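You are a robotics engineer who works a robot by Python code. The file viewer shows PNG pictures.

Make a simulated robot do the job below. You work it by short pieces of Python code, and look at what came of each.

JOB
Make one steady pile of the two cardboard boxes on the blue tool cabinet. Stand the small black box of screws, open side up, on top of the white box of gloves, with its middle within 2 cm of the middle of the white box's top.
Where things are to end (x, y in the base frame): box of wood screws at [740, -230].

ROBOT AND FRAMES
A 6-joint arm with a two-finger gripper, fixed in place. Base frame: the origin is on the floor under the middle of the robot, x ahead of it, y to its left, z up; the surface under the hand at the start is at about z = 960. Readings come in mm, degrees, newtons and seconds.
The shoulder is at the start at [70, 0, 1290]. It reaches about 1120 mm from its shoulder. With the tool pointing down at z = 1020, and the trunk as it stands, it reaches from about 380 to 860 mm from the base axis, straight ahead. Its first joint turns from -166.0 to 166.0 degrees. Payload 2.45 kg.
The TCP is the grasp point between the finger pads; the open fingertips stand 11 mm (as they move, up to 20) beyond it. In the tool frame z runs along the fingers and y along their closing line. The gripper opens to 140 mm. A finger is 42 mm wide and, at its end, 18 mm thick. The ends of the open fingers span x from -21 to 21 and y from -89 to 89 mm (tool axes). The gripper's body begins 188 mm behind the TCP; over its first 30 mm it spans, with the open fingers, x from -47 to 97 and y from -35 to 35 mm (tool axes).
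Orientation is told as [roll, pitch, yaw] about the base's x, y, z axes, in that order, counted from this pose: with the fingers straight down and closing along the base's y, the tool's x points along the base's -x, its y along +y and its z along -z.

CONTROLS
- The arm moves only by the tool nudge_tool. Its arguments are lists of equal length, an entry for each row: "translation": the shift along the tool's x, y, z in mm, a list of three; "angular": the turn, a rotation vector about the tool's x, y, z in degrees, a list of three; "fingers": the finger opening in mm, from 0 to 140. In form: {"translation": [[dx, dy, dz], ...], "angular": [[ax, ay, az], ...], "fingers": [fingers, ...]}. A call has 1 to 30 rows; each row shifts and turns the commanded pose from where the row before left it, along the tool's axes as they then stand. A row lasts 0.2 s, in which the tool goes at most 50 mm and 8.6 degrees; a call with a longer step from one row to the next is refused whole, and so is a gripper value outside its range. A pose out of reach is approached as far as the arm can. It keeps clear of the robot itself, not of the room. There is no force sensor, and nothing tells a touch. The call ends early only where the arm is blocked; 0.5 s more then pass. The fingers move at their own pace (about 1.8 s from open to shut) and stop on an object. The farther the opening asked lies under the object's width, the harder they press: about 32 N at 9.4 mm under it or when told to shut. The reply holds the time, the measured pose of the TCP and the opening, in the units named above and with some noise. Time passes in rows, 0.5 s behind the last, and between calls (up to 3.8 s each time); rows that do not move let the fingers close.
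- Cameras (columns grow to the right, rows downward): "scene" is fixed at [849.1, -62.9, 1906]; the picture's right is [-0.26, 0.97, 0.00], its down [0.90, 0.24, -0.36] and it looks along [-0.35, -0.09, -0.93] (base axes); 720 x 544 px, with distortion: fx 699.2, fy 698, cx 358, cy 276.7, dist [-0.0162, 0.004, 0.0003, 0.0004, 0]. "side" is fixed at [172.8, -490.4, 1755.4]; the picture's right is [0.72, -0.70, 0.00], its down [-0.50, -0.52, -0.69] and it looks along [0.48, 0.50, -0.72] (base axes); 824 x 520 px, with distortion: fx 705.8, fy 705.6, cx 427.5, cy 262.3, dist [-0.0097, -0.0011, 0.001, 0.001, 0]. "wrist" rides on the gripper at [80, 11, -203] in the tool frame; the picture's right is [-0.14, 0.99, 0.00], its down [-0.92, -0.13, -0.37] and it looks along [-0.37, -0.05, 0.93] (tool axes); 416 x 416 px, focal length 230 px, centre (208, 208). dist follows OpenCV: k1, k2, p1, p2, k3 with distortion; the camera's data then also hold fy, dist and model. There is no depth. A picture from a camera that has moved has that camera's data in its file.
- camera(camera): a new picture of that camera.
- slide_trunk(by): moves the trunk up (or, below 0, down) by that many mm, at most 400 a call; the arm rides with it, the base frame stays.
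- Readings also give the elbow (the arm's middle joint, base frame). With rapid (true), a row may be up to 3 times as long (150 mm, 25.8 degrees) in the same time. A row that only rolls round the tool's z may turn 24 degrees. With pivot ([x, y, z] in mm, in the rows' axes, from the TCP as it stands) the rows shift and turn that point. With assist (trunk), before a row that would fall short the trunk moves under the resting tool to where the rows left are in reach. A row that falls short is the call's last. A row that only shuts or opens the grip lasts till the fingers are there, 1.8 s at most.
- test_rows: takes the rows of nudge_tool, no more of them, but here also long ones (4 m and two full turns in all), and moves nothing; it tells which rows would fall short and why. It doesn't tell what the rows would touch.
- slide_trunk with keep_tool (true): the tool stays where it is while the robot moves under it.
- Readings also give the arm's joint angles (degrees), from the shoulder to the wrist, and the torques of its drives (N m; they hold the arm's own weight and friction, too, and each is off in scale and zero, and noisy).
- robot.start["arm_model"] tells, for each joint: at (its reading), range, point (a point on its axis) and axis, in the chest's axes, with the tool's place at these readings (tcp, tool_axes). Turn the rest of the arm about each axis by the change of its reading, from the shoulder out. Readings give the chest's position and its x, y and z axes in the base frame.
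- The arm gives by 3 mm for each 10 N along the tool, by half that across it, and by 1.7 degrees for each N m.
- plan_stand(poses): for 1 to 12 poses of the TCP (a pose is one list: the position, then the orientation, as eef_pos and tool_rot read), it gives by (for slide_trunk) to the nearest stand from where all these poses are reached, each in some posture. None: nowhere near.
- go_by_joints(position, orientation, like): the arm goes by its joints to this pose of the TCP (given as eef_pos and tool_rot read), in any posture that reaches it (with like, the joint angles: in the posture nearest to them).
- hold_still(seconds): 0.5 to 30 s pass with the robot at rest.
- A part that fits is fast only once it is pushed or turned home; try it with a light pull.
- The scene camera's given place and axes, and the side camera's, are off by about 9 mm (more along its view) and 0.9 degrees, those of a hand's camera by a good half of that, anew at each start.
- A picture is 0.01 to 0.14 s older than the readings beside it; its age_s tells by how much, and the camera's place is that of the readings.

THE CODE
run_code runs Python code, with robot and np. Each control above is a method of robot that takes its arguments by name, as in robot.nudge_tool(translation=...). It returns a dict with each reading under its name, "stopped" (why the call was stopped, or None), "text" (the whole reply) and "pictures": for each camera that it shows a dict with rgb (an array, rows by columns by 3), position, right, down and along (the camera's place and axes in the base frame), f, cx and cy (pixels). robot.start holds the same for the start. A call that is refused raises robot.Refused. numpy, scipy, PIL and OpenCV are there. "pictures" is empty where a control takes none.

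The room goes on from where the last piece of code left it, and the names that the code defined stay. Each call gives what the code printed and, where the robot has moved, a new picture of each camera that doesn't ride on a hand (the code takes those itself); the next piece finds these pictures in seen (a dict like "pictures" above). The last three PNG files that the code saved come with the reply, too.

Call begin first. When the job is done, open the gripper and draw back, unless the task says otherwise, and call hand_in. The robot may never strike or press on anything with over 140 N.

Request:
begin()

```text
The code runs in /workdir/runs/start0.
time: 0.0
eef_pos: [575.0, -96.6, 1237.8]
tool_rot: [0.0, -0.1, 0.0]
gripper_width: 140.0
joint angles: [10.9, 15.2, 0.0, 99.3, 0.0, 65.5, -10.9]
joint torques: [-2.65, -20.72, -0.11, -15.52, -0.14, 0.57, -0.09]
elbow: [215.4, -28.6, 1682.9]
trunk travel left (down, up): [-100.0, 130.0]
chest position: [40.3, -0.8, 1291.5]
chest axes: [[1.0, 0.0, 0.0], [0.0, 1.0, 0.0], [0.0, 0.0, 1.0]]
at 0 s; pictures: scene, side
```

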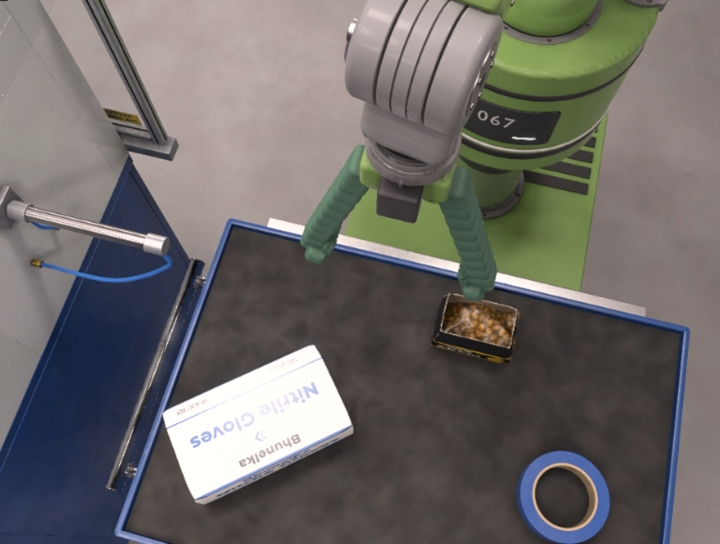

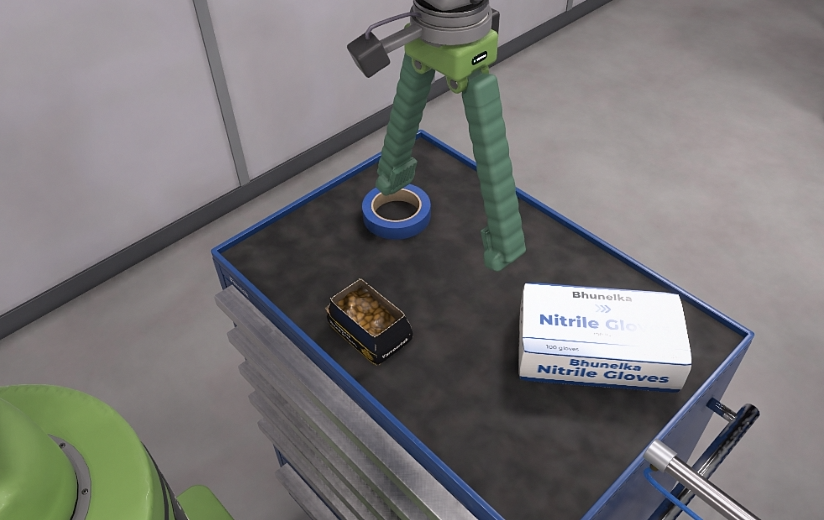

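```python
import numpy as np, cv2
from PIL import Image
print(robot.start.keys())
print(robot.start['arm_model'])
for k,v in robot.start['pictures'].items():
    print(k,{a:b for a,b in v.items() if a!='rgb'})
r=robot.camera(camera='wrist')
print(r['text'])
w0=r['pictures']['wrist']
print({a:b for a,b in w0.items() if a!='rgb'})
Image.fromarray(w0['rgb']).resize((832,832),Image.LANCZOS).save('w.png')
P0=robot.start['pictures']
def crop(p,x0,y0,x1,y1,s,name):
    im=Image.fromarray(p['rgb']).crop((x0,y0,x1,y1)).resize(((x1-x0)*s,(y1-y0)*s),Image.BICUBIC)
    im.save(name)
crop(P0['scene'],420,275,540,375,8,'a.png')
crop(P0['side'],310,270,430,370,8,'b.png')
```

```text
dict_keys(['stopped', 'text', 'time', 'eef_pos', 'tool_rot', 'gripper_width', 'joint angles', 'joint torques', 'elbow', 'trunk travel left (down, up)', 'chest position', 'chest axes', 'pictures', 'arm_model'])
{'at': [10.92, 15.21, 0.0, 99.28, 0.0, 65.51, -10.92], 'range': [[-164.0, 164.0], [-84.0, 118.0], [0.0, 0.0], [2.0, 147.0], [-164.0, 164.0], [-115.0, 115.0], [-172.0, 172.0]], 'point': [[30.0, 0.0, -175.0], [30.0, 0.0, 0.0], [62.2, -6.2, 120.4], [175.1, -28.0, 390.9], [301.2, -52.3, 376.4], [534.6, -97.4, 268.2], [534.6, -97.4, 198.2]], 'axis': [[0.0, 0.0, -1.0], [0.1895, 0.9819, 0.0], [0.0, 0.0, 0.0], [0.1895, 0.9819, 0.0], [0.8935, -0.1724, -0.4146], [0.1894, 0.9819, 0.0], [0.0, 0.0, -1.0]], 'slides': [False, False, False, False, False, False, False], 'tcp': [534.6, -97.4, -51.8], 'tool_axes': [[-1.0, 0.0, 0.0], [0.0, 1.0, 0.0], [0.0, 0.0, -1.0]]}
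scene {'position': array([ 849.1,  -62.9, 1906. ]), 'right': array([-0.2576,  0.9663,  0.    ]), 'down': array([ 0.9014,  0.2403, -0.3602]), 'along': array([-0.348 , -0.0928, -0.9329]), 'f': 699.2, 'cx': 358.0, 'cy': 276.7, 'fy': 698.0, 'dist': array([-0.0162,  0.004 ,  0.0003,  0.0004,  0.    ]), 'model': 'radial', 'age_s': 0.116}
wrist {'position': array([ 494.1,  -86.6, 1442.9]), 'right': array([ 1.369e-01,  9.906e-01, -5.000e-04]), 'down': array([ 0.9213, -0.1271,  0.3676]), 'along': array([ 0.3641, -0.0508, -0.93  ]), 'f': 230.2, 'cx': 208.0, 'cy': 208.0, 'age_s': 0.12}
side {'position': array([ 172.8, -490.4, 1755.4]), 'right': array([ 0.7186, -0.6954,  0.    ]), 'down': array([-0.5014, -0.5181, -0.6929]), 'along': array([ 0.4818,  0.498 , -0.721 ]), 'f': 705.8, 'cx': 427.5, 'cy': 262.3, 'fy': 705.6, 'dist': array([-0.0097, -0.0011,  0.001 ,  0.001 ,  0.    ]), 'model': 'radial', 'age_s': 0.117}
taken
{'position': array([ 494.1,  -86.6, 1442.9]), 'right': array([ 1.369e-01,  9.906e-01, -5.000e-04]), 'down': array([ 0.9213, -0.1271,  0.3676]), 'along': array([ 0.3641, -0.0508, -0.93  ]), 'f': 230.2, 'cx': 208.0, 'cy': 208.0, 'age_s': 0.12}
at 0 s; pictures: w.png, a.png, b.png
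```

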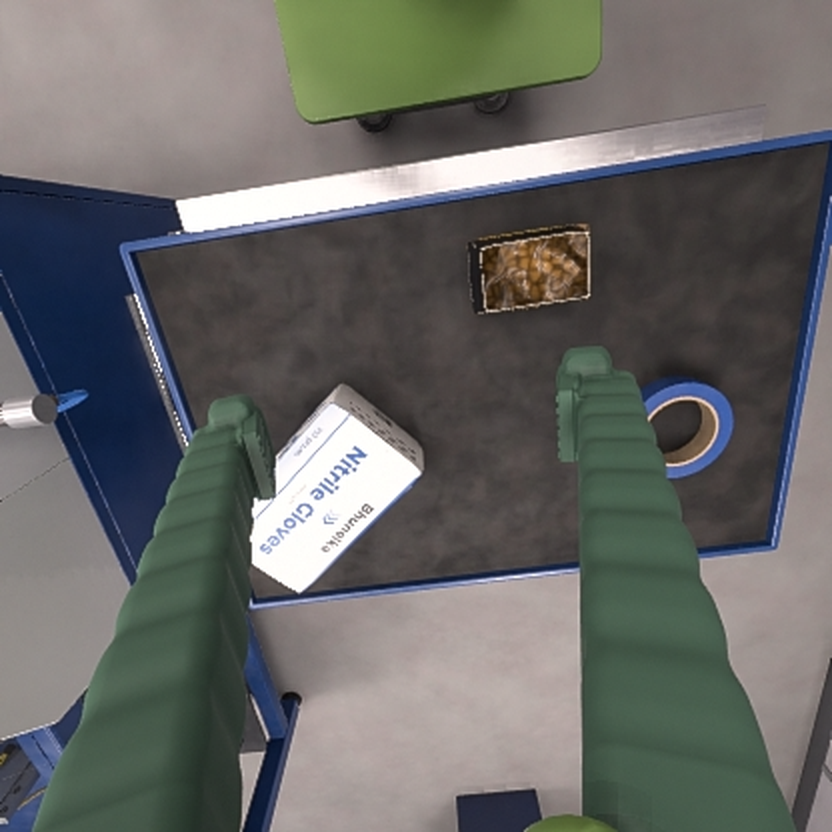

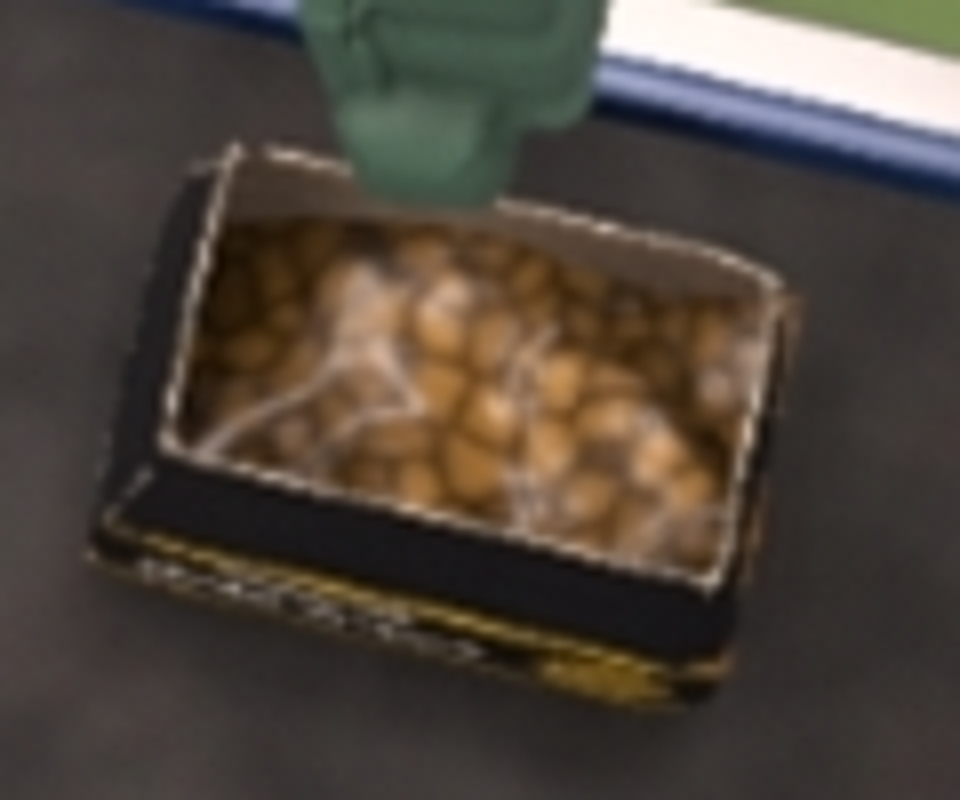

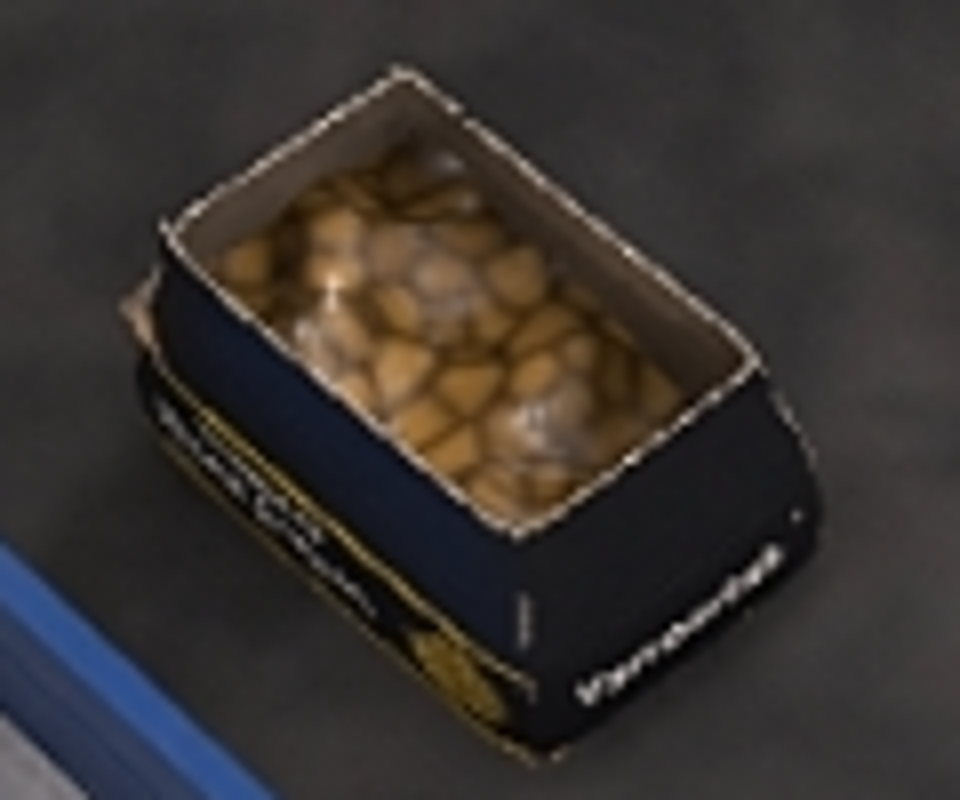

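```python
def ray(p,u,v):
    K=np.array([[p['f'],0,p['cx']],[0,p.get('fy',p['f']),p['cy']],[0,0,1.]])
    d=p.get('dist',np.zeros(5))
    x,y=cv2.undistortPoints(np.array([[[u,v]]],float),K,np.array(d,float))[0,0]
    dd=x*p['right']+y*p['down']+p['along']
    return np.array(p['position'],float),dd/np.linalg.norm(dd)
def tri(obs):
    A=np.zeros((3,3));b=np.zeros(3);R=[ray(*o) for o in obs]
    for o,d in R:
        M=np.eye(3)-np.outer(d,d);A+=M;b+=M@o
    X=np.linalg.solve(A,b)
    return X,[round(float(np.linalg.norm(np.cross(X-o,d))),1) for o,d in R]
def onz(p,u,v,z):
    o,d=ray(p,u,v);return o+d*(z-o[2])/d[2]
def proj(p,X):
    X=np.array(X,float)-p['position'];c=np.array([X@p['right'],X@p['down'],X@p['along']])
    K=np.array([[p['f'],0,p['cx']],[0,p.get('fy',p['f']),p['cy']],[0,0,1.]])
    return cv2.projectPoints(c[None],np.zeros(3),np.zeros(3),K,np.array(p.get('dist',np.zeros(5)),float))[0][0,0]
np.set_printoptions(precision=1,suppress=True)
sc,sd=P0['scene'],P0['side']
def c2(x0,y0,s,u,v): return (x0+(u+.5)/s-.5,y0+(v+.5)/s-.5)
S={'A':(237,150),'B':(780,285),'C':(712,585),'D':(168,440)}
D={'A':(518,532),'B':(168,235),'C':(400,70),'D':(757,362)}
W={'A':(479,246),'B':(589,232),'C':(590,296),'D':(484,311)}
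for k in S:
    o=[(sc,*c2(420,275,8,*S[k])),(sd,*c2(310,270,8,*D[k])),(w0,*c2(0,0,2,*W[k]))]
    print(k,tri(o[:2]),tri(o))
crop(sc,150,330,370,520,5,'a.png')
crop(sd,500,270,710,400,5,'b.png')
```

```text
A (array([ 515.5,  -30.2, 1026.5]), [4.5, 4.5]) (array([ 513.5,  -32.4, 1027.1]), [5.8, 4.5, 4.6])
B (array([ 515.4,   61.6, 1024.8]), [5.0, 5.0]) (array([ 514.1,   60.2, 1024.4]), [5.8, 4.8, 3.2])
C (array([ 568.5,   60.9, 1026.1]), [3.7, 3.7]) (array([ 567.3,   60.1, 1025.3]), [4.2, 3.9, 2.8])
D (array([ 567.9,  -30.6, 1026.2]), [4.8, 4.8]) (array([ 566.7,  -32.6, 1026.7]), [6.1, 4.0, 3.6])
at 0 s; pictures: a.png, b.png
```

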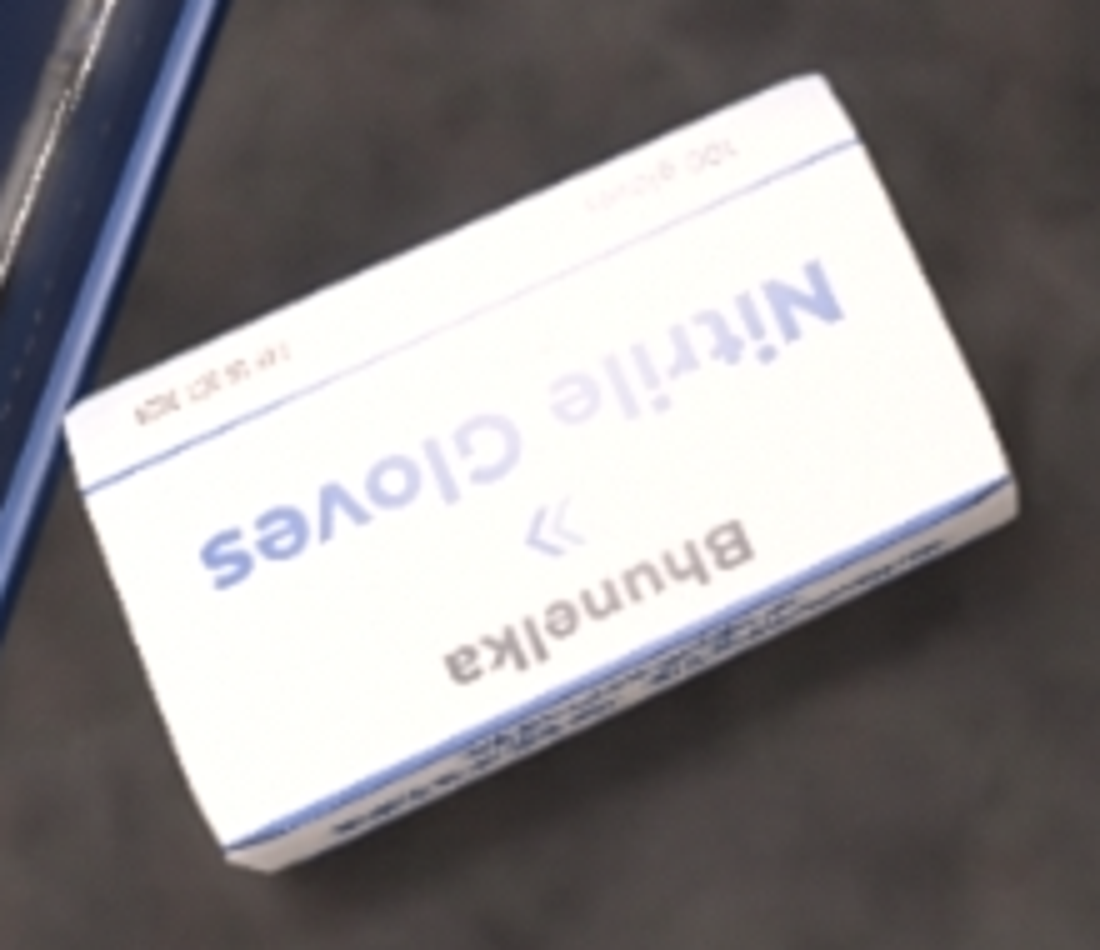

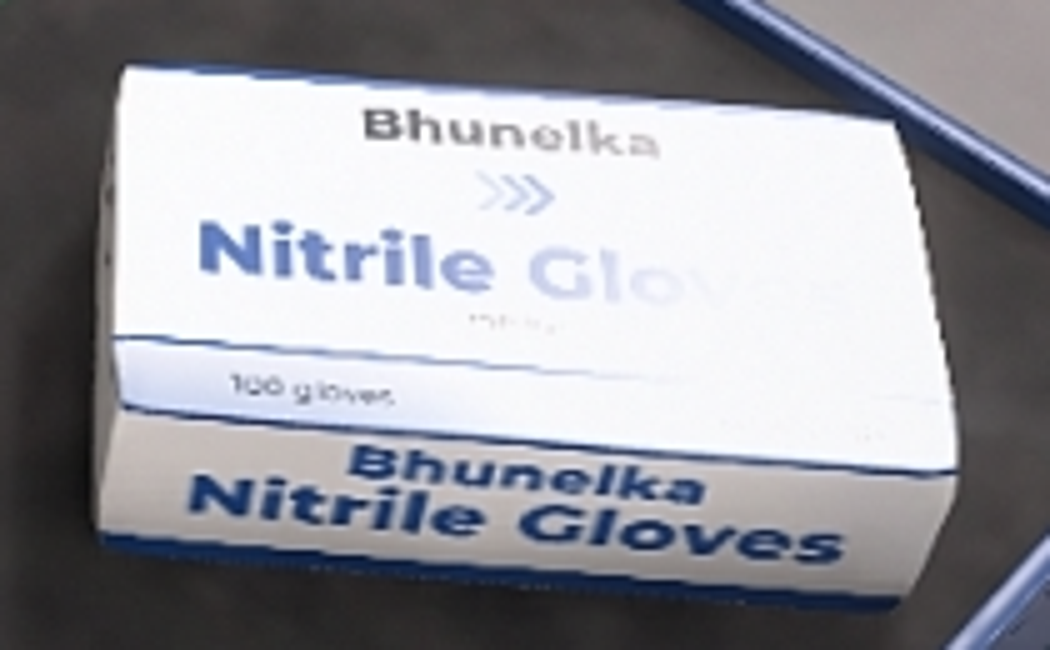

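```python
GS={'g1':(820,72),'g2':(66,412),'g3':(226,850),'g4':(1010,478),'l1':(860,142),'l2':(85,493),'N':(822,262),'arrow':(527,548)}
GD={'g1':(122,405),'g2':(958,472),'g3':(895,120),'g4':(125,66),'l1':(113,338),'l2':(948,402),'N':(200,270),'arrow':(555,195)}
G={}
for k in GS:
    o=[(sc,*c2(150,330,5,*GS[k])),(sd,*c2(500,270,5,*GD[k]))]
    G[k]=tri(o)[0];print(k,tri(o))
print(np.mean([G[k] for k in ['g1','g2','g3','g4']],0))
print('bottom corners',onz(sd,*c2(500,270,5,100,545),960),onz(sd,*c2(500,270,5,900,610),960),onz(sc,*c2(150,330,5,270,872),960),onz(sc,*c2(150,330,5,1018,515),960))
print('cab',tri([(sc,689,329),(sd,213,252)]),tri([(sc,117,533),(sd,754,334)]))
print('sb bottom',tri([(sd,*c2(310,270,8,540,762))  ,(w0,*c2(0,0,2,470,242))]))
```

```text
g1 (array([ 631.5, -184.8, 1035.4]), [4.8, 4.8])
g2 (array([ 764. , -342.6, 1035.5]), [5.4, 5.4])
g3 (array([ 852.4, -268.5, 1037.3]), [5.6, 5.6])
g4 (array([ 719.3, -110.5, 1036.7]), [4.9, 4.9])
l1 (array([ 646.4, -169.5, 1035.2]), [4.5, 4.5])
l2 (array([ 781.2, -330. , 1036. ]), [4.6, 4.6])
N (array([ 679.1, -170.6, 1035.7]), [4.9, 4.9])
arrow (array([ 766. , -220.4, 1036.4]), [4.7, 4.7])
[ 741.8 -226.6 1036.2]
bottom corners [ 642.3 -183.8  960. ] [ 779.4 -345.3  960. ] [ 852.  -268.5  960. ] [ 714.  -105.6  960. ]
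cab (array([465.6, 301.5, 979.2]), [7.2, 7.2]) (array([ 916.1, -363.8,  979.7]), [6.9, 6.9])
sb bottom (array([510. , -39.5, 975.1]), [3.2, 3.2])
at 0 s; pictures: none, as the robot has not moved
```

```python
from scipy.spatial.transform import Rotation as Rot
R0=np.diag([-1.,1,-1])
def Rof(rpy): return Rot.from_euler('xyz',rpy,degrees=True).as_matrix()@R0
cmd={'p':np.array([575.0,-97.5,1239.5]),'R':Rof([0,0,0]),'f':140.}
def rows(p,rpy,f=None,step=25,astep=6,ease=True):
    p=np.array(p,float);R1=Rof(rpy);p0=cmd['p'];Ra=cmd['R']
    rv=Rot.from_matrix(Ra.T@R1).as_rotvec()
    k=1.5 if ease else 1
    n=int(max(1,np.ceil(k*np.linalg.norm(p-p0)/step),np.ceil(k*np.degrees(np.linalg.norm(rv))/astep)))
    s=np.linspace(0,1,n+1)
    if ease: s=3*s**2-2*s**3
    T=[];A=[]
    for i in range(n):
        Ri=Ra@Rot.from_rotvec(rv*s[i]).as_matrix()
        T.append((Ri.T@((p-p0)*(s[i+1]-s[i]))).tolist());A.append((np.degrees(rv)*(s[i+1]-s[i])).tolist())
    f=cmd['f'] if f is None else f
    return T,A,[float(f)]*n,p,R1
def show(r):
    print('t',r['time'],'pos',r['eef_pos'],'rot',r['tool_rot'],'w',r['gripper_width'],'stop',r['stopped']);print('  q',r['joint angles'],'tau',r['joint torques'])
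def move(p,rpy,f=None,**kw):
    T,A,F,p,R1=rows(p,rpy,f,**kw)
    for i in range(0,len(T),30):
        r=robot.nudge_tool(translation=T[i:i+30],angular=A[i:i+30],fingers=F[i:i+30])
        if r['stopped']:
            show(r);print(r['text']);raise RuntimeError('stopped')
    cmd.update(p=p,R=R1,f=F[-1]);show(r);return r
def wrist(name='w.png',s=2):
    p=robot.camera(camera='wrist')['pictures']['wrist']
    Image.fromarray(p['rgb']).resize((416*s,416*s),Image.BICUBIC).save(name);return p
T,A,F,_,_=rows([541,15,1130],[0,0,-90])
print(robot.test_rows(translation=T,angular=A,fingers=F)['text'])
r=move([541,15,1130],[0,0,-90])
w1=wrist()
print({a:b for a,b in w1.items() if a!='rgb'})
```

```text
every row is in reach
t 5.0 pos [537.6, 14.7, 1128.7] rot [-0.1, 0.3, -90.0] w 140.0 stop None
  q [-1.7, 16.7, 0.0, 115.6, 0.3, 47.7, 91.6] tau [-2.4, -19.01, -0.2, -13.57, 0.11, 0.59, -0.07]
{'position': array([ 548.7,   94.8, 1333.9]), 'right': array([ 1. , -0.1, -0. ]), 'down': array([-0.1, -0.9,  0.4]), 'along': array([-0.1, -0.4, -0.9]), 'f': 230.2, 'cx': 208.0, 'cy': 208.0, 'age_s': 0.094}
at 5 s; pictures: scene, side, w.png
```

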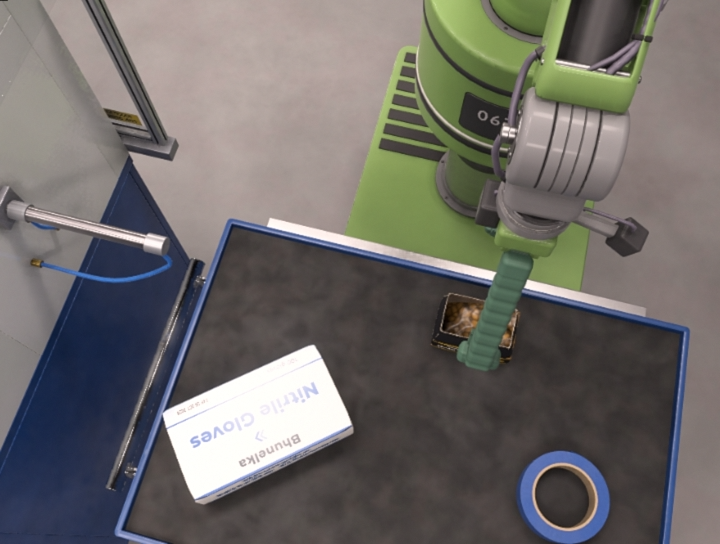

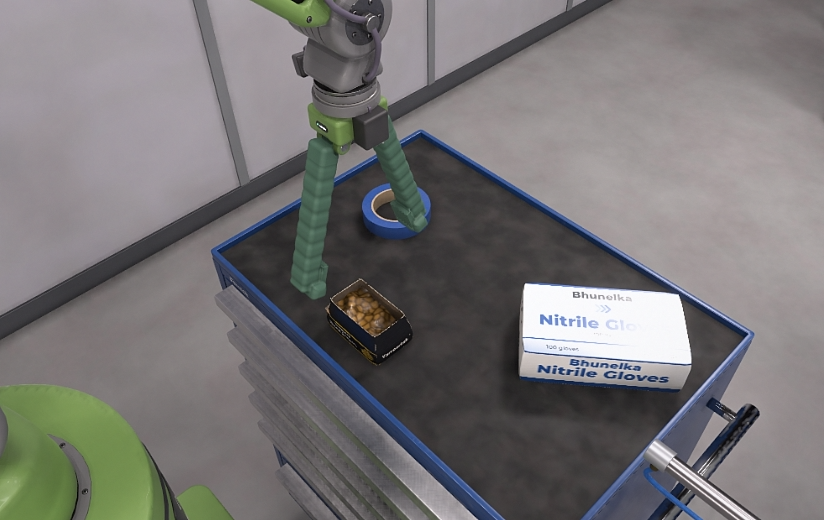

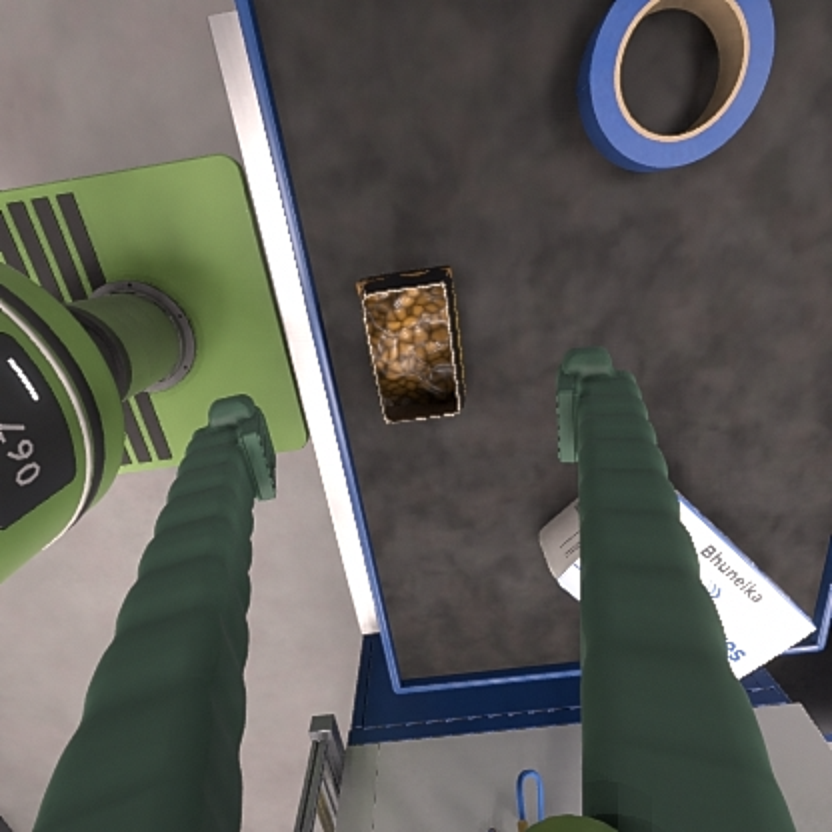

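```python
for i in range(4):
    show(robot.hold_still(seconds=0.5))
w1=wrist()
np.set_printoptions(precision=3,suppress=True)
print({a:b for a,b in w1.items() if a!='rgb'})
np.set_printoptions(precision=1,suppress=True)
crop(w1,160,120,260,220,9,'a.png')
crop(w0,220,95,320,175,9,'b.png')
```

```text
t 5.5 pos [538.0, 14.5, 1128.7] rot [-0.1, 0.3, -89.9] w 140.0 stop None
  q [-1.7, 16.7, 0.0, 115.6, 0.3, 47.7, 91.5] tau [-1.97, -19.53, -0.63, -13.71, 0.01, 0.52, -0.09]
t 6.0 pos [537.9, 14.6, 1128.7] rot [-0.1, 0.3, -89.9] w 140.0 stop None
  q [-1.7, 16.7, 0.0, 115.6, 0.3, 47.8, 91.5] tau [-2.32, -18.74, -0.69, -13.39, 0.03, 0.6, -0.13]
t 6.5 pos [537.9, 14.6, 1128.7] rot [-0.1, 0.3, -89.9] w 140.0 stop None
  q [-1.7, 16.7, 0.0, 115.6, 0.3, 47.8, 91.5] tau [-2.74, -19.8, -0.21, -13.55, -0.05, 0.58, -0.04]
t 7.0 pos [537.9, 14.6, 1128.7] rot [-0.1, 0.3, -89.9] w 140.0 stop None
  q [-1.7, 16.7, 0.0, 115.6, 0.3, 47.8, 91.5] tau [-2.47, -19.83, -0.04, -13.38, 0.0, 0.59, -0.05]
{'position': array([ 548.9,   94.5, 1333.8]), 'right': array([ 0.99 , -0.139, -0.001]), 'down': array([-0.129, -0.922,  0.366]), 'along': array([-0.051, -0.362, -0.93 ]), 'f': 230.2, 'cx': 208.0, 'cy': 208.0, 'age_s': 0.103}
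at 7 s; pictures: scene, side, w.png, a.png, b.png
```

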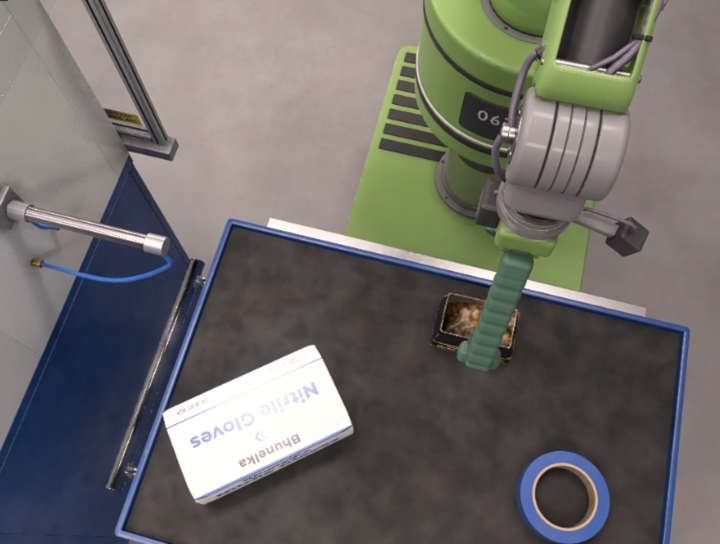

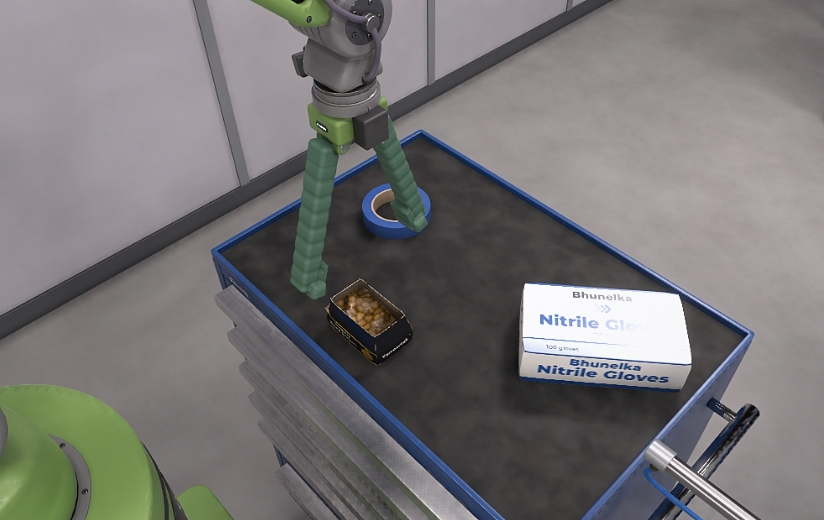

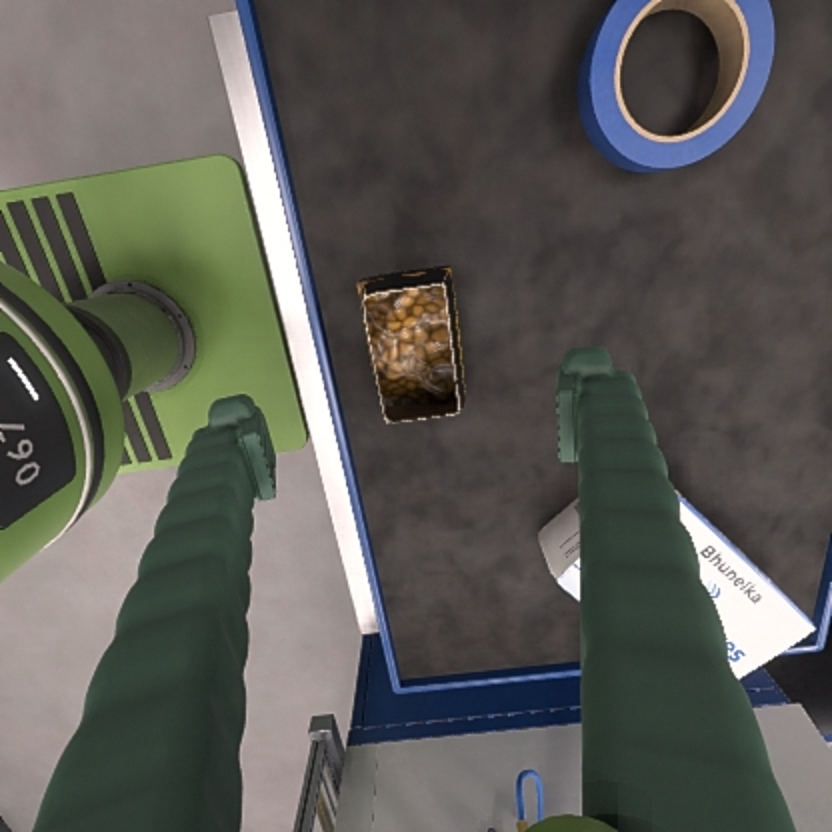

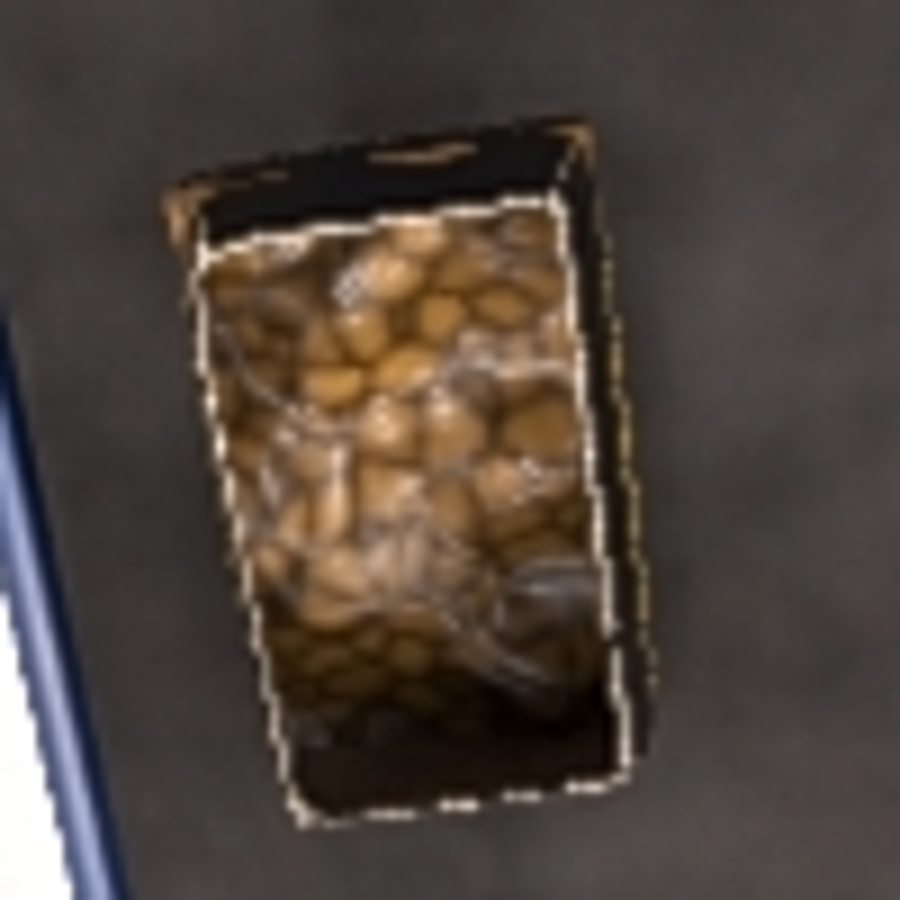

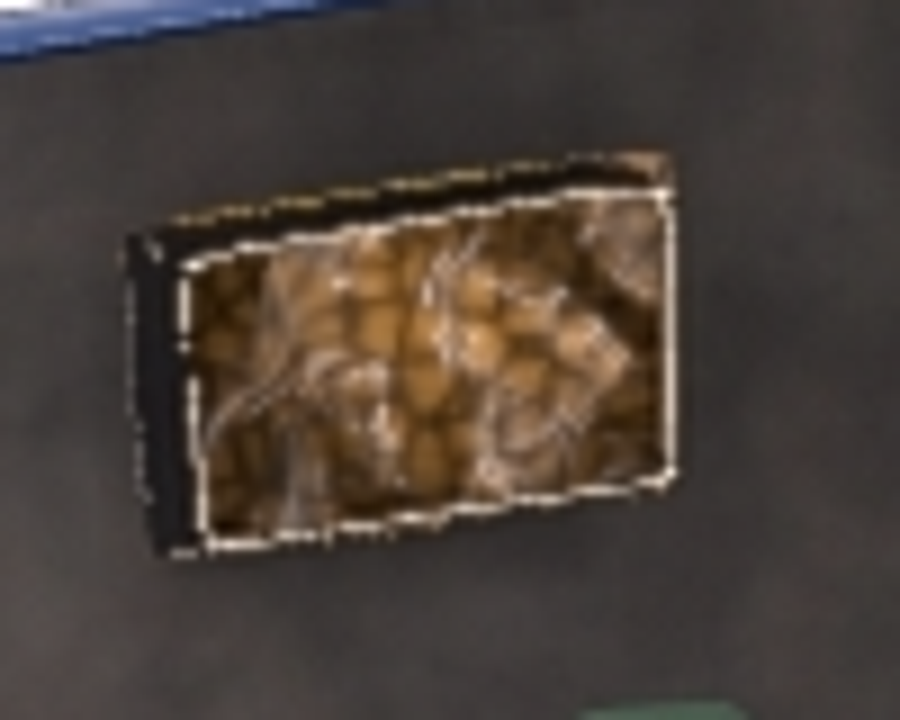

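```python
from scipy.optimize import least_squares
cams={'sc':(sc,'sc'),'sd':(sd,'sd'),'w0':(w0,'w'),'w1':(w1,'w')}
obs=[]
for k in S: obs+= [(k,'sc',c2(420,275,8,*S[k]),.6),(k,'sd',c2(310,270,8,*D[k]),.6)]
for k,v in {'A':(185,265),'B':(670,192),'C':(672,482),'D':(205,547),'Bs':(665,158),'As':(135,232),'Ds':(160,552)}.items(): obs.append((k,'w0',c2(220,95,9,*v),.5))
for k,v in {'A':(300,820),'B':(203,258),'C':(560,200),'D':(628,778),'Bs':(168,192),'Cs':(590,125)}.items(): obs.append((k,'w1',c2(160,120,9,*v),.5))
for k,v in {'Bs':(797,300),'Cs':(728,665),'Ds':(100,520),'As':(192,172)}.items(): obs.append((k,'sc',c2(420,275,8,*v),1))
for k,v in {'Bs':(125,308),'As':(533,690),'Ds':(820,470)}.items(): obs.append((k,'sd',c2(310,270,8,*v),1.2))
for k in GS: obs+= [(k,'sc',c2(150,330,5,*GS[k]),.8),(k,'sd',c2(500,270,5,*GD[k]),.8)]
obs+=[('g1','w0',c2(0,0,2,338,387),1),('g4','w0',c2(0,0,2,423,472),1),('g3','w0',c2(0,0,2,300,591),1),('g3','w1',c2(0,0,2,815,628),1),('g1','w1',c2(0,0,2,558,580),1)]
obs+=[('k1','sc',(231,221),1),('k1','w0',c2(0,0,2,124,247),1),('k1','w1',c2(0,0,2,397,690),1),
      ('k2','sc',(687,330),1),('k2','sd',(214,252),1),
      ('k3','sc',(118,532),1),('k3','sd',(752,334),1),('k3','w0',c2(0,0,2,253,605),1.5),('k3','w1',c2(0,0,2,824,648),1.5),
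      ('k4','sd',(421,132),1),('k4','w0',c2(0,0,2,775,546),1)]
def adj(p,e):
    M=np.array([p['right'],p['down'],p['along']]).T
    M2=M@Rot.from_rotvec(np.radians(e[3:])).as_matrix()
    q=dict(p);q['position']=p['position']+M@e[:3];q['right'],q['down'],q['along']=M2.T;return q
def BA():
    names=sorted({o[0] for o in obs})
    X0=[tri([(cams[o[1]][0],*o[2]) for o in obs if o[0]==n])[0] for n in names]
    def un(x): return {'sc':x[:6],'sd':x[6:12],'w':x[12:18]},dict(zip(names,x[18:].reshape(-1,3)))
    def res(x):
        E,X=un(x);C={k:adj(p,E[g]) for k,(p,g) in cams.items()}
        r=[(proj(C[c],X[n])-uv)/s for n,c,uv,s in obs]
        r+= [E['sc']/[5,5,8,.55,.55,.55],E['sd']/[5,5,8,.55,.55,.55],E['w']/[3,3,4,.3,.3,.3]]
        return np.concatenate(r)
    s=least_squares(res,np.concatenate([np.zeros(18),np.ravel(X0)]),loss='soft_l1')
    E,X=un(s.x);sig=np.sqrt(np.diag(np.linalg.inv(s.jac.T@s.jac)))
    print('rms',np.sqrt(np.mean(s.fun**2)),E)
    for n,sg in zip(names,sig[18:].reshape(-1,3)):print(n,X[n],sg)
    return E,X
E,X=BA()
print(np.mean([X[k] for k in 'ABCD'],0),np.mean([X[k+'s'] for k in 'ABCD'],0),np.mean([X['g%d'%k] for k in (1,2,3,4)],0))
```

```text
rms 0.794560109359074 {'sc': array([ 1.8,  0.6,  1.7, -0.1, -0.3,  0.1]), 'sd': array([ 1.3,  0.9,  2.2, -0.2, -0.5,  0.2]), 'w': array([ 4. , -0.1, -1.6, -0. , -0.1,  0. ])}
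A [ 512.8  -29.4 1020.7] [1.2 0.8 5.9]
As [506.8 -35.5 989.1] [1.4 1.1 6.7]
B [ 512.7   62.3 1019.8] [1.3 1.1 6.2]
Bs [506.6  69.6 997.8] [1.5 1.1 6.7]
C [ 566.3   62.4 1020.2] [0.9 0.9 6.3]
Cs [572.9  70.4 997.9] [1.  1.1 7.7]
D [ 566.   -29.7 1020.1] [0.9 0.7 6. ]
Ds [572.1 -36.5 990.4] [1.1 1.  6.8]
N [ 677.3 -169.9 1029.6] [1.3 1.8 6.1]
arrow [ 764.6 -219.7 1029.9] [1.9 2.3 6.3]
g1 [ 629.6 -184.1 1029.5] [1.2 1.8 5.9]
g2 [ 762.8 -342.3 1029.4] [2.2 3.3 6.2]
g3 [ 851.4 -267.8 1029.7] [2.6 2.7 6.3]
g4 [ 717.6 -109.3 1029.9] [1.4 1.4 6.3]
k1 [ 466.5 -362.4  974.7] [2.5 4.1 7.4]
k2 [463.6 302.3 972.3] [2.5 3.7 7.7]
k3 [ 913.9 -361.7  973.4] [3.5 3.8 7.4]
k4 [931.6 325.4 949.7] [24.3 24.6 28.9]
l1 [ 644.5 -168.9 1029.3] [1.2 1.8 6. ]
l2 [ 780.1 -329.7 1029.8] [2.3 3.2 6.3]
[ 539.5   16.4 1020.2] [539.6  17.  993.8] [ 740.4 -225.9 1029.6]
at 7 s; pictures: none, as the robot has not moved
```

```python
r=move([640,110,1130],[0,0,-90]); robot.hold_still(seconds=0.5)
w2=wrist('a.png')
r=move([700,-190,1180],[0,0,-50]); show(robot.hold_still(seconds=0.5))
w3=wrist('b.png')
```

```text
t 9.3 pos [638.8, 112.6, 1127.5] rot [-0.2, 0.3, -89.9] w 140.0 stop None
  q [-11.0, 29.7, 0.0, 94.8, 0.2, 55.6, 100.9] tau [-2.25, -27.25, -0.38, -14.5, 0.07, 0.42, -0.01]
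t 13.9 pos [698.7, -189.6, 1179.5] rot [-0.1, -0.1, -50.0] w 140.0 stop None
  q [16.7, 37.2, 0.0, 73.4, -0.1, 69.4, 33.3] tau [-3.15, -30.79, -0.09, -15.57, -0.24, 0.42, 0.04]
t 14.4 pos [699.1, -189.5, 1179.2] rot [-0.2, -0.1, -50.0] w 140.0 stop None
  q [16.7, 37.2, 0.0, 73.4, -0.2, 69.4, 33.4] tau [-2.37, -30.07, -0.14, -15.74, 0.0, 0.5, -0.07]
at 14 s; pictures: scene, side, a.png, b.png
```

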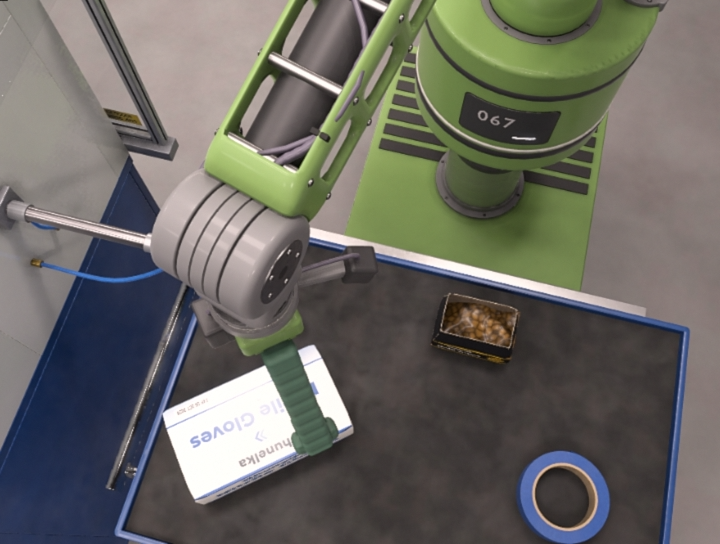

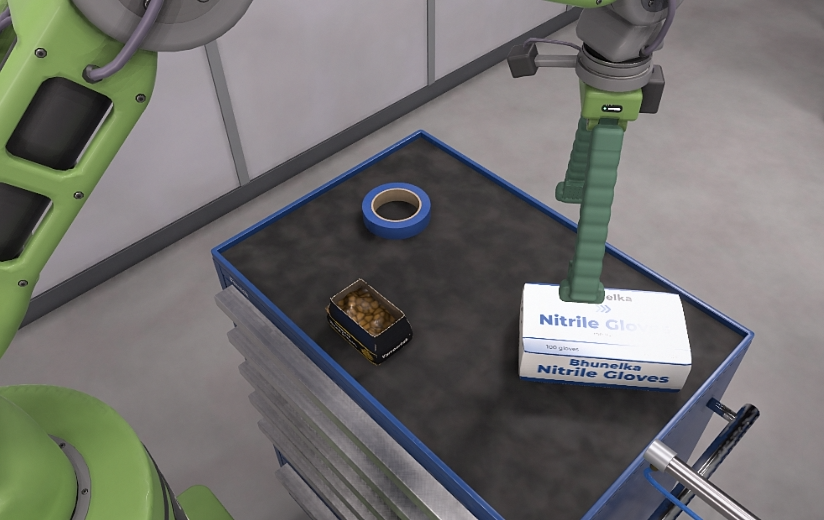

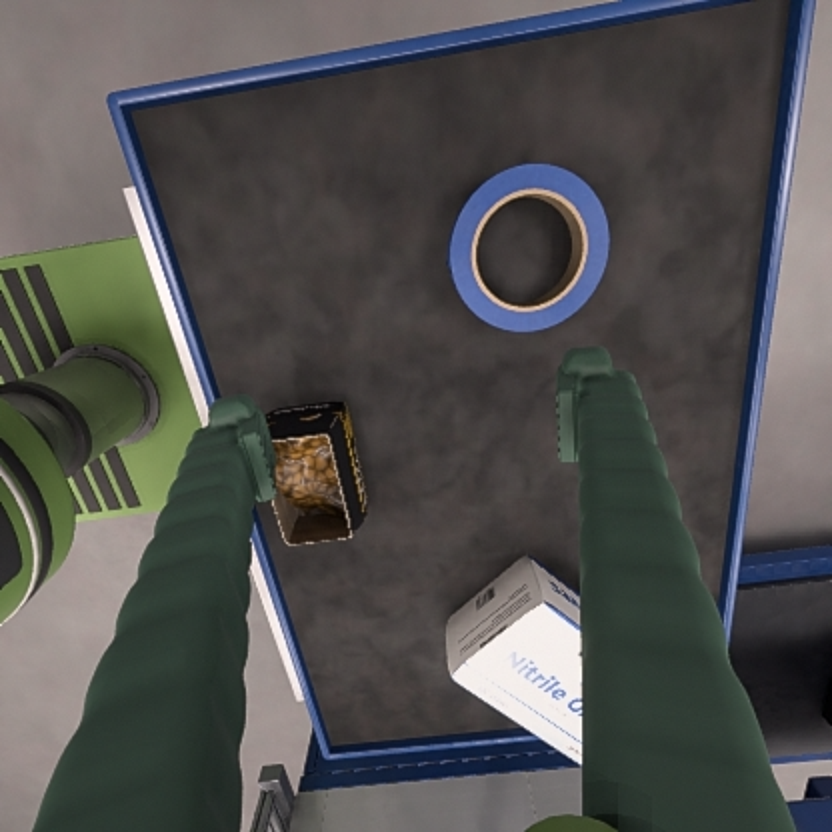

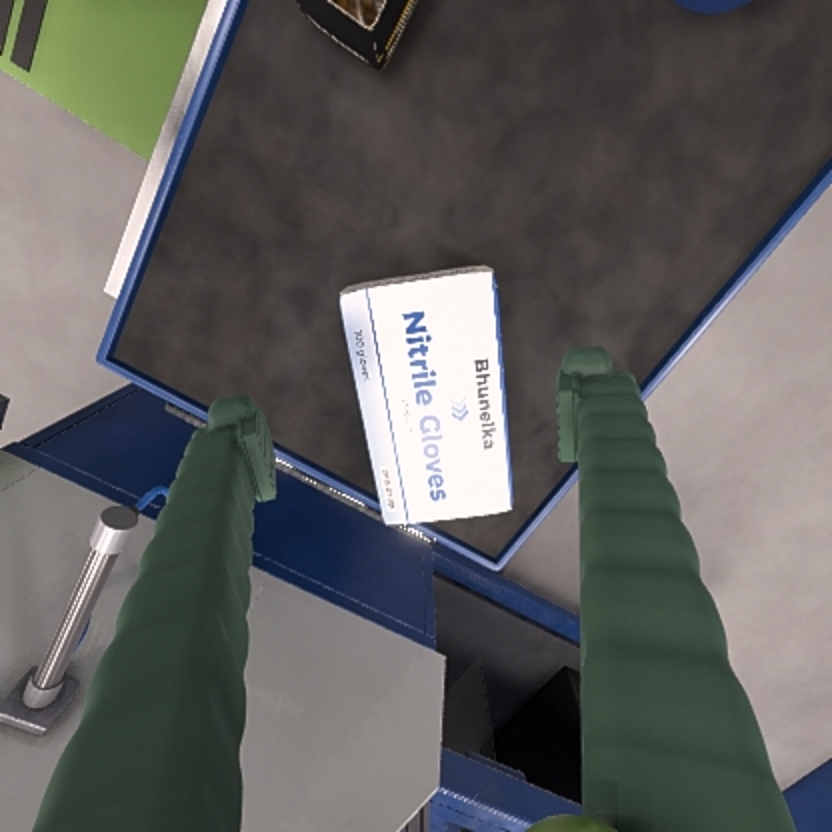

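```python
cams['w2']=(w2,'w');cams['w3']=(w3,'w')
for k,v in {'A':(289,544),'C':(329,434),'D':(352,536),'Cs':(344,403),'g1':(450,675),'g4':(544,601),'k2':(111,97),'k1':(327,757),'N':(517,652)}.items():
    if k!='N': obs.append((k,'w2',c2(0,0,2,*v),.7))
for k,v in {'D':(371,28),'g1':(340,293),'g2':(386,525),'g3':(512,510),'g4':(493,270),'l1':(366,289),'l2':(406,524),'N':(402,313),'arrow':(460,421),'k1':(100,360),'k3':(499,568)}.items(): obs.append((k,'w3',c2(0,0,2,*v),.7))
obs=[o for o in obs if o[0]!='k4']
E,X=BA()
print(np.mean([X[k] for k in 'ABCD'],0),np.mean([X[k+'s'] for k in 'ABCD'],0),np.mean([X['g%d'%k] for k in (1,2,3,4)],0))
C={k:adj(p,E[g]) for k,(p,g) in cams.items()}
print('cyl',tri([(C['sc'],165,246),(C['sd'],652,450),(C['w3'],59,259)]))
print('mat corner',tri([(C['w3'],*c2(0,0,2,116,356)),(C['w0'],*c2(0,0,2,135,253))]))
print('glove bottom',tri([(C['w2'],*c2(0,0,2,527,557)),(C['sc'],*c2(150,330,5,1018,515))]))
crop(w2,120,185,200,285,9,'a.png')
```

```text
rms 0.9123010299288947 {'sc': array([-0.2,  0.6, -1.4, -0.1, -0.2,  0.3]), 'sd': array([ 0.8,  2.6, -3.3, -0.3, -0.4,  0.3]), 'w': array([ 4.4, -1.9, -1.4, -0.1, -0.3,  0.2])}
A [ 512.1  -29.5 1015.1] [0.8 0.7 3.8]
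As [506.  -35.6 983.2] [1.  1.  4.6]
B [ 512.    63.2 1014.1] [0.8 0.9 4. ]
Bs [505.8  70.7 991.8] [1.  0.8 4.3]
C [ 566.4   63.2 1014. ] [0.8 0.7 3.9]
Cs [573.9  71.1 975.7] [0.9 1.4 8.7]
D [ 565.9  -29.8 1014.5] [0.8 0.7 3.8]
Ds [571.9 -36.9 984.8] [1.  0.9 4.6]
N [ 677.  -172.1 1025. ] [1.  0.9 4.3]
arrow [ 764.9 -222.8 1025.4] [1.3 1.1 4.6]
g1 [ 629.3 -185.7 1024.5] [0.9 1.  4. ]
g2 [ 763.1 -346.1 1025.1] [1.3 1.5 4.6]
g3 [ 852.6 -271.3 1025.4] [1.4 1.3 4.6]
g4 [ 718.4 -110.5 1024.4] [0.9 0.9 4.1]
k1 [ 464.4 -364.9  970.9] [1.7 2.2 4.9]
k2 [462.5 307.  965.5] [1.8 1.7 4.9]
k3 [ 915.5 -366.   968.7] [2.1 1.9 5.4]
l1 [ 644.2 -171.  1024.7] [0.9 0.9 4.2]
l2 [ 779.9 -333.7 1026.1] [1.5 1.5 4.6]
[ 539.1   16.8 1014.4] [539.4  17.3 983.9] [ 740.9 -228.4 1024.8]
cyl (array([ 575.1, -391. , 1106.1]), [1.1, 1.6, 0.5])
mat corner (array([ 469.9, -362.4,  958. ]), [1.6, 1.6])
glove bottom (array([ 718.1, -109.9,  966.6]), [0.4, 0.4])
at 14 s; pictures: a.png
```

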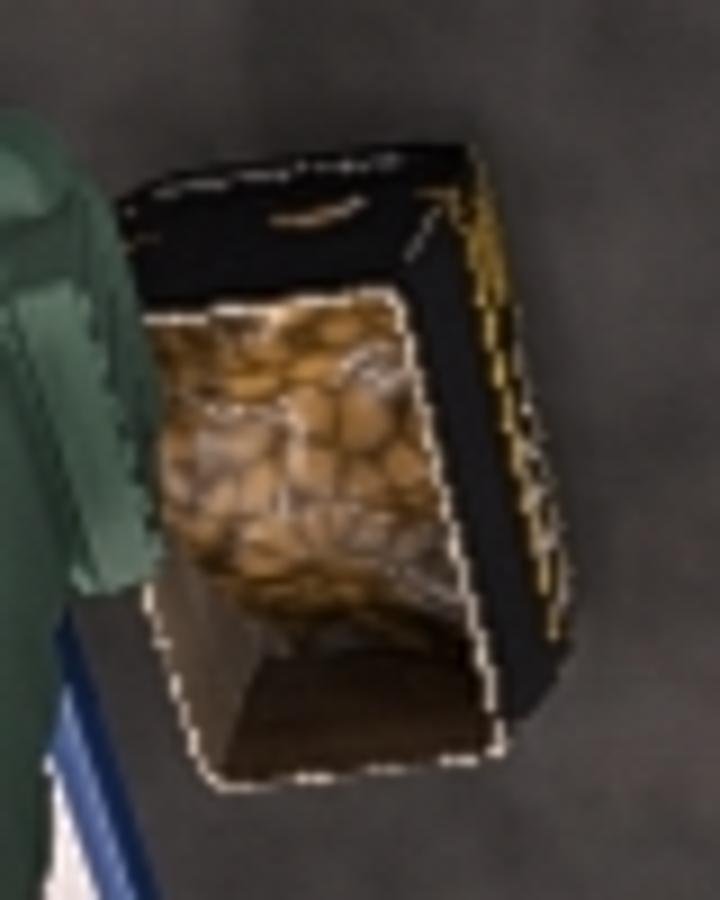

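```python
obs=[o for o in obs if not(o[0]=='Cs' and o[1]=='w2')]
obs+=[('Cs','w2',c2(120,185,9,450,195),.8),('Cb','w2',c2(120,185,9,470,147),.8),('Cb','sc',c2(420,275,8,712,705),.8),
      ('Db','sc',c2(420,275,8,92,558),.8),('Db','sd',c2(310,270,8,820,545),1),('Db','w3',c2(0,0,2,381,69),.8)]
E,X=BA()
sd3,sc3=seen['side'],seen['scene']
r=move([541,17,1150],[0,0,-90],f=92)
r=move([541,17,1060],[0,0,-90]); show(robot.hold_still(seconds=0.5))
w4=wrist()
```

```text
rms 0.8030625766043752 {'sc': array([-0.4,  0.4, -1.8, -0.1, -0.2,  0.3]), 'sd': array([ 0.7,  2.5, -3.1, -0.2, -0.4,  0.3]), 'w': array([ 4.8, -1.9, -1.2, -0.1, -0.4,  0.3])}
A [ 512.3  -29.4 1015.5] [0.8 0.7 3.8]
As [506.2 -35.4 983.6] [1.  1.  4.5]
B [ 512.3   63.2 1014.6] [0.8 0.9 4. ]
Bs [506.1  70.6 992.4] [1.  0.8 4.2]
C [ 566.7   63.1 1014.5] [0.8 0.7 3.9]
Cb [574.3  72.3 970.7] [1.6 1.1 5.3]
Cs [573.3  71.  990.9] [0.8 0.8 4.6]
D [ 566.1  -29.8 1014.7] [0.8 0.7 3.8]
Db [572.8 -35.5 963.4] [1.  1.1 4.4]
Ds [572.  -36.8 985.1] [1.  0.9 4.6]
N [ 677.2 -172.  1025.2] [1.  0.9 4.2]
arrow [ 765.  -222.7 1025.6] [1.3 1.1 4.5]
g1 [ 629.5 -185.6 1024.6] [0.9 1.  3.9]
g2 [ 763.2 -346.  1025.2] [1.3 1.4 4.5]
g3 [ 852.7 -271.3 1025.4] [1.4 1.2 4.5]
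g4 [ 718.5 -110.4 1024.6] [0.9 0.8 4. ]
k1 [ 464.6 -364.7  971.1] [1.7 2.2 4.9]
k2 [463.  306.8 966.1] [1.7 1.7 4.9]
k3 [ 915.6 -366.   968.7] [2.  1.9 5.3]
l1 [ 644.4 -170.9 1024.9] [0.9 0.9 4.1]
l2 [ 780.  -333.7 1026.2] [1.5 1.5 4.6]
t 18.0 pos [539.0, 16.4, 1149.0] rot [-0.1, -0.3, -89.9] w 91.6 stop None
  q [-2.3, 15.2, 0.0, 114.0, -0.4, 51.0, 92.5] tau [-1.8, -18.66, -0.22, -14.43, 0.08, 0.49, -0.12]
t 19.5 pos [538.8, 19.1, 1059.8] rot [0.0, -0.2, -89.9] w 91.6 stop None
  q [-2.5, 23.2, 0.0, 118.6, -0.3, 38.1, 92.6] tau [-3.1, -21.58, -0.02, -12.12, -0.1, 0.52, -0.04]
t 20.1 pos [538.7, 19.0, 1060.2] rot [0.1, -0.1, -89.9] w 91.6 stop None
  q [-2.5, 23.2, 0.0, 118.7, -0.3, 38.1, 92.6] tau [-2.19, -22.12, -0.6, -12.46, 0.01, 0.53, -0.02]
at 20 s; pictures: scene, side, w.png
```

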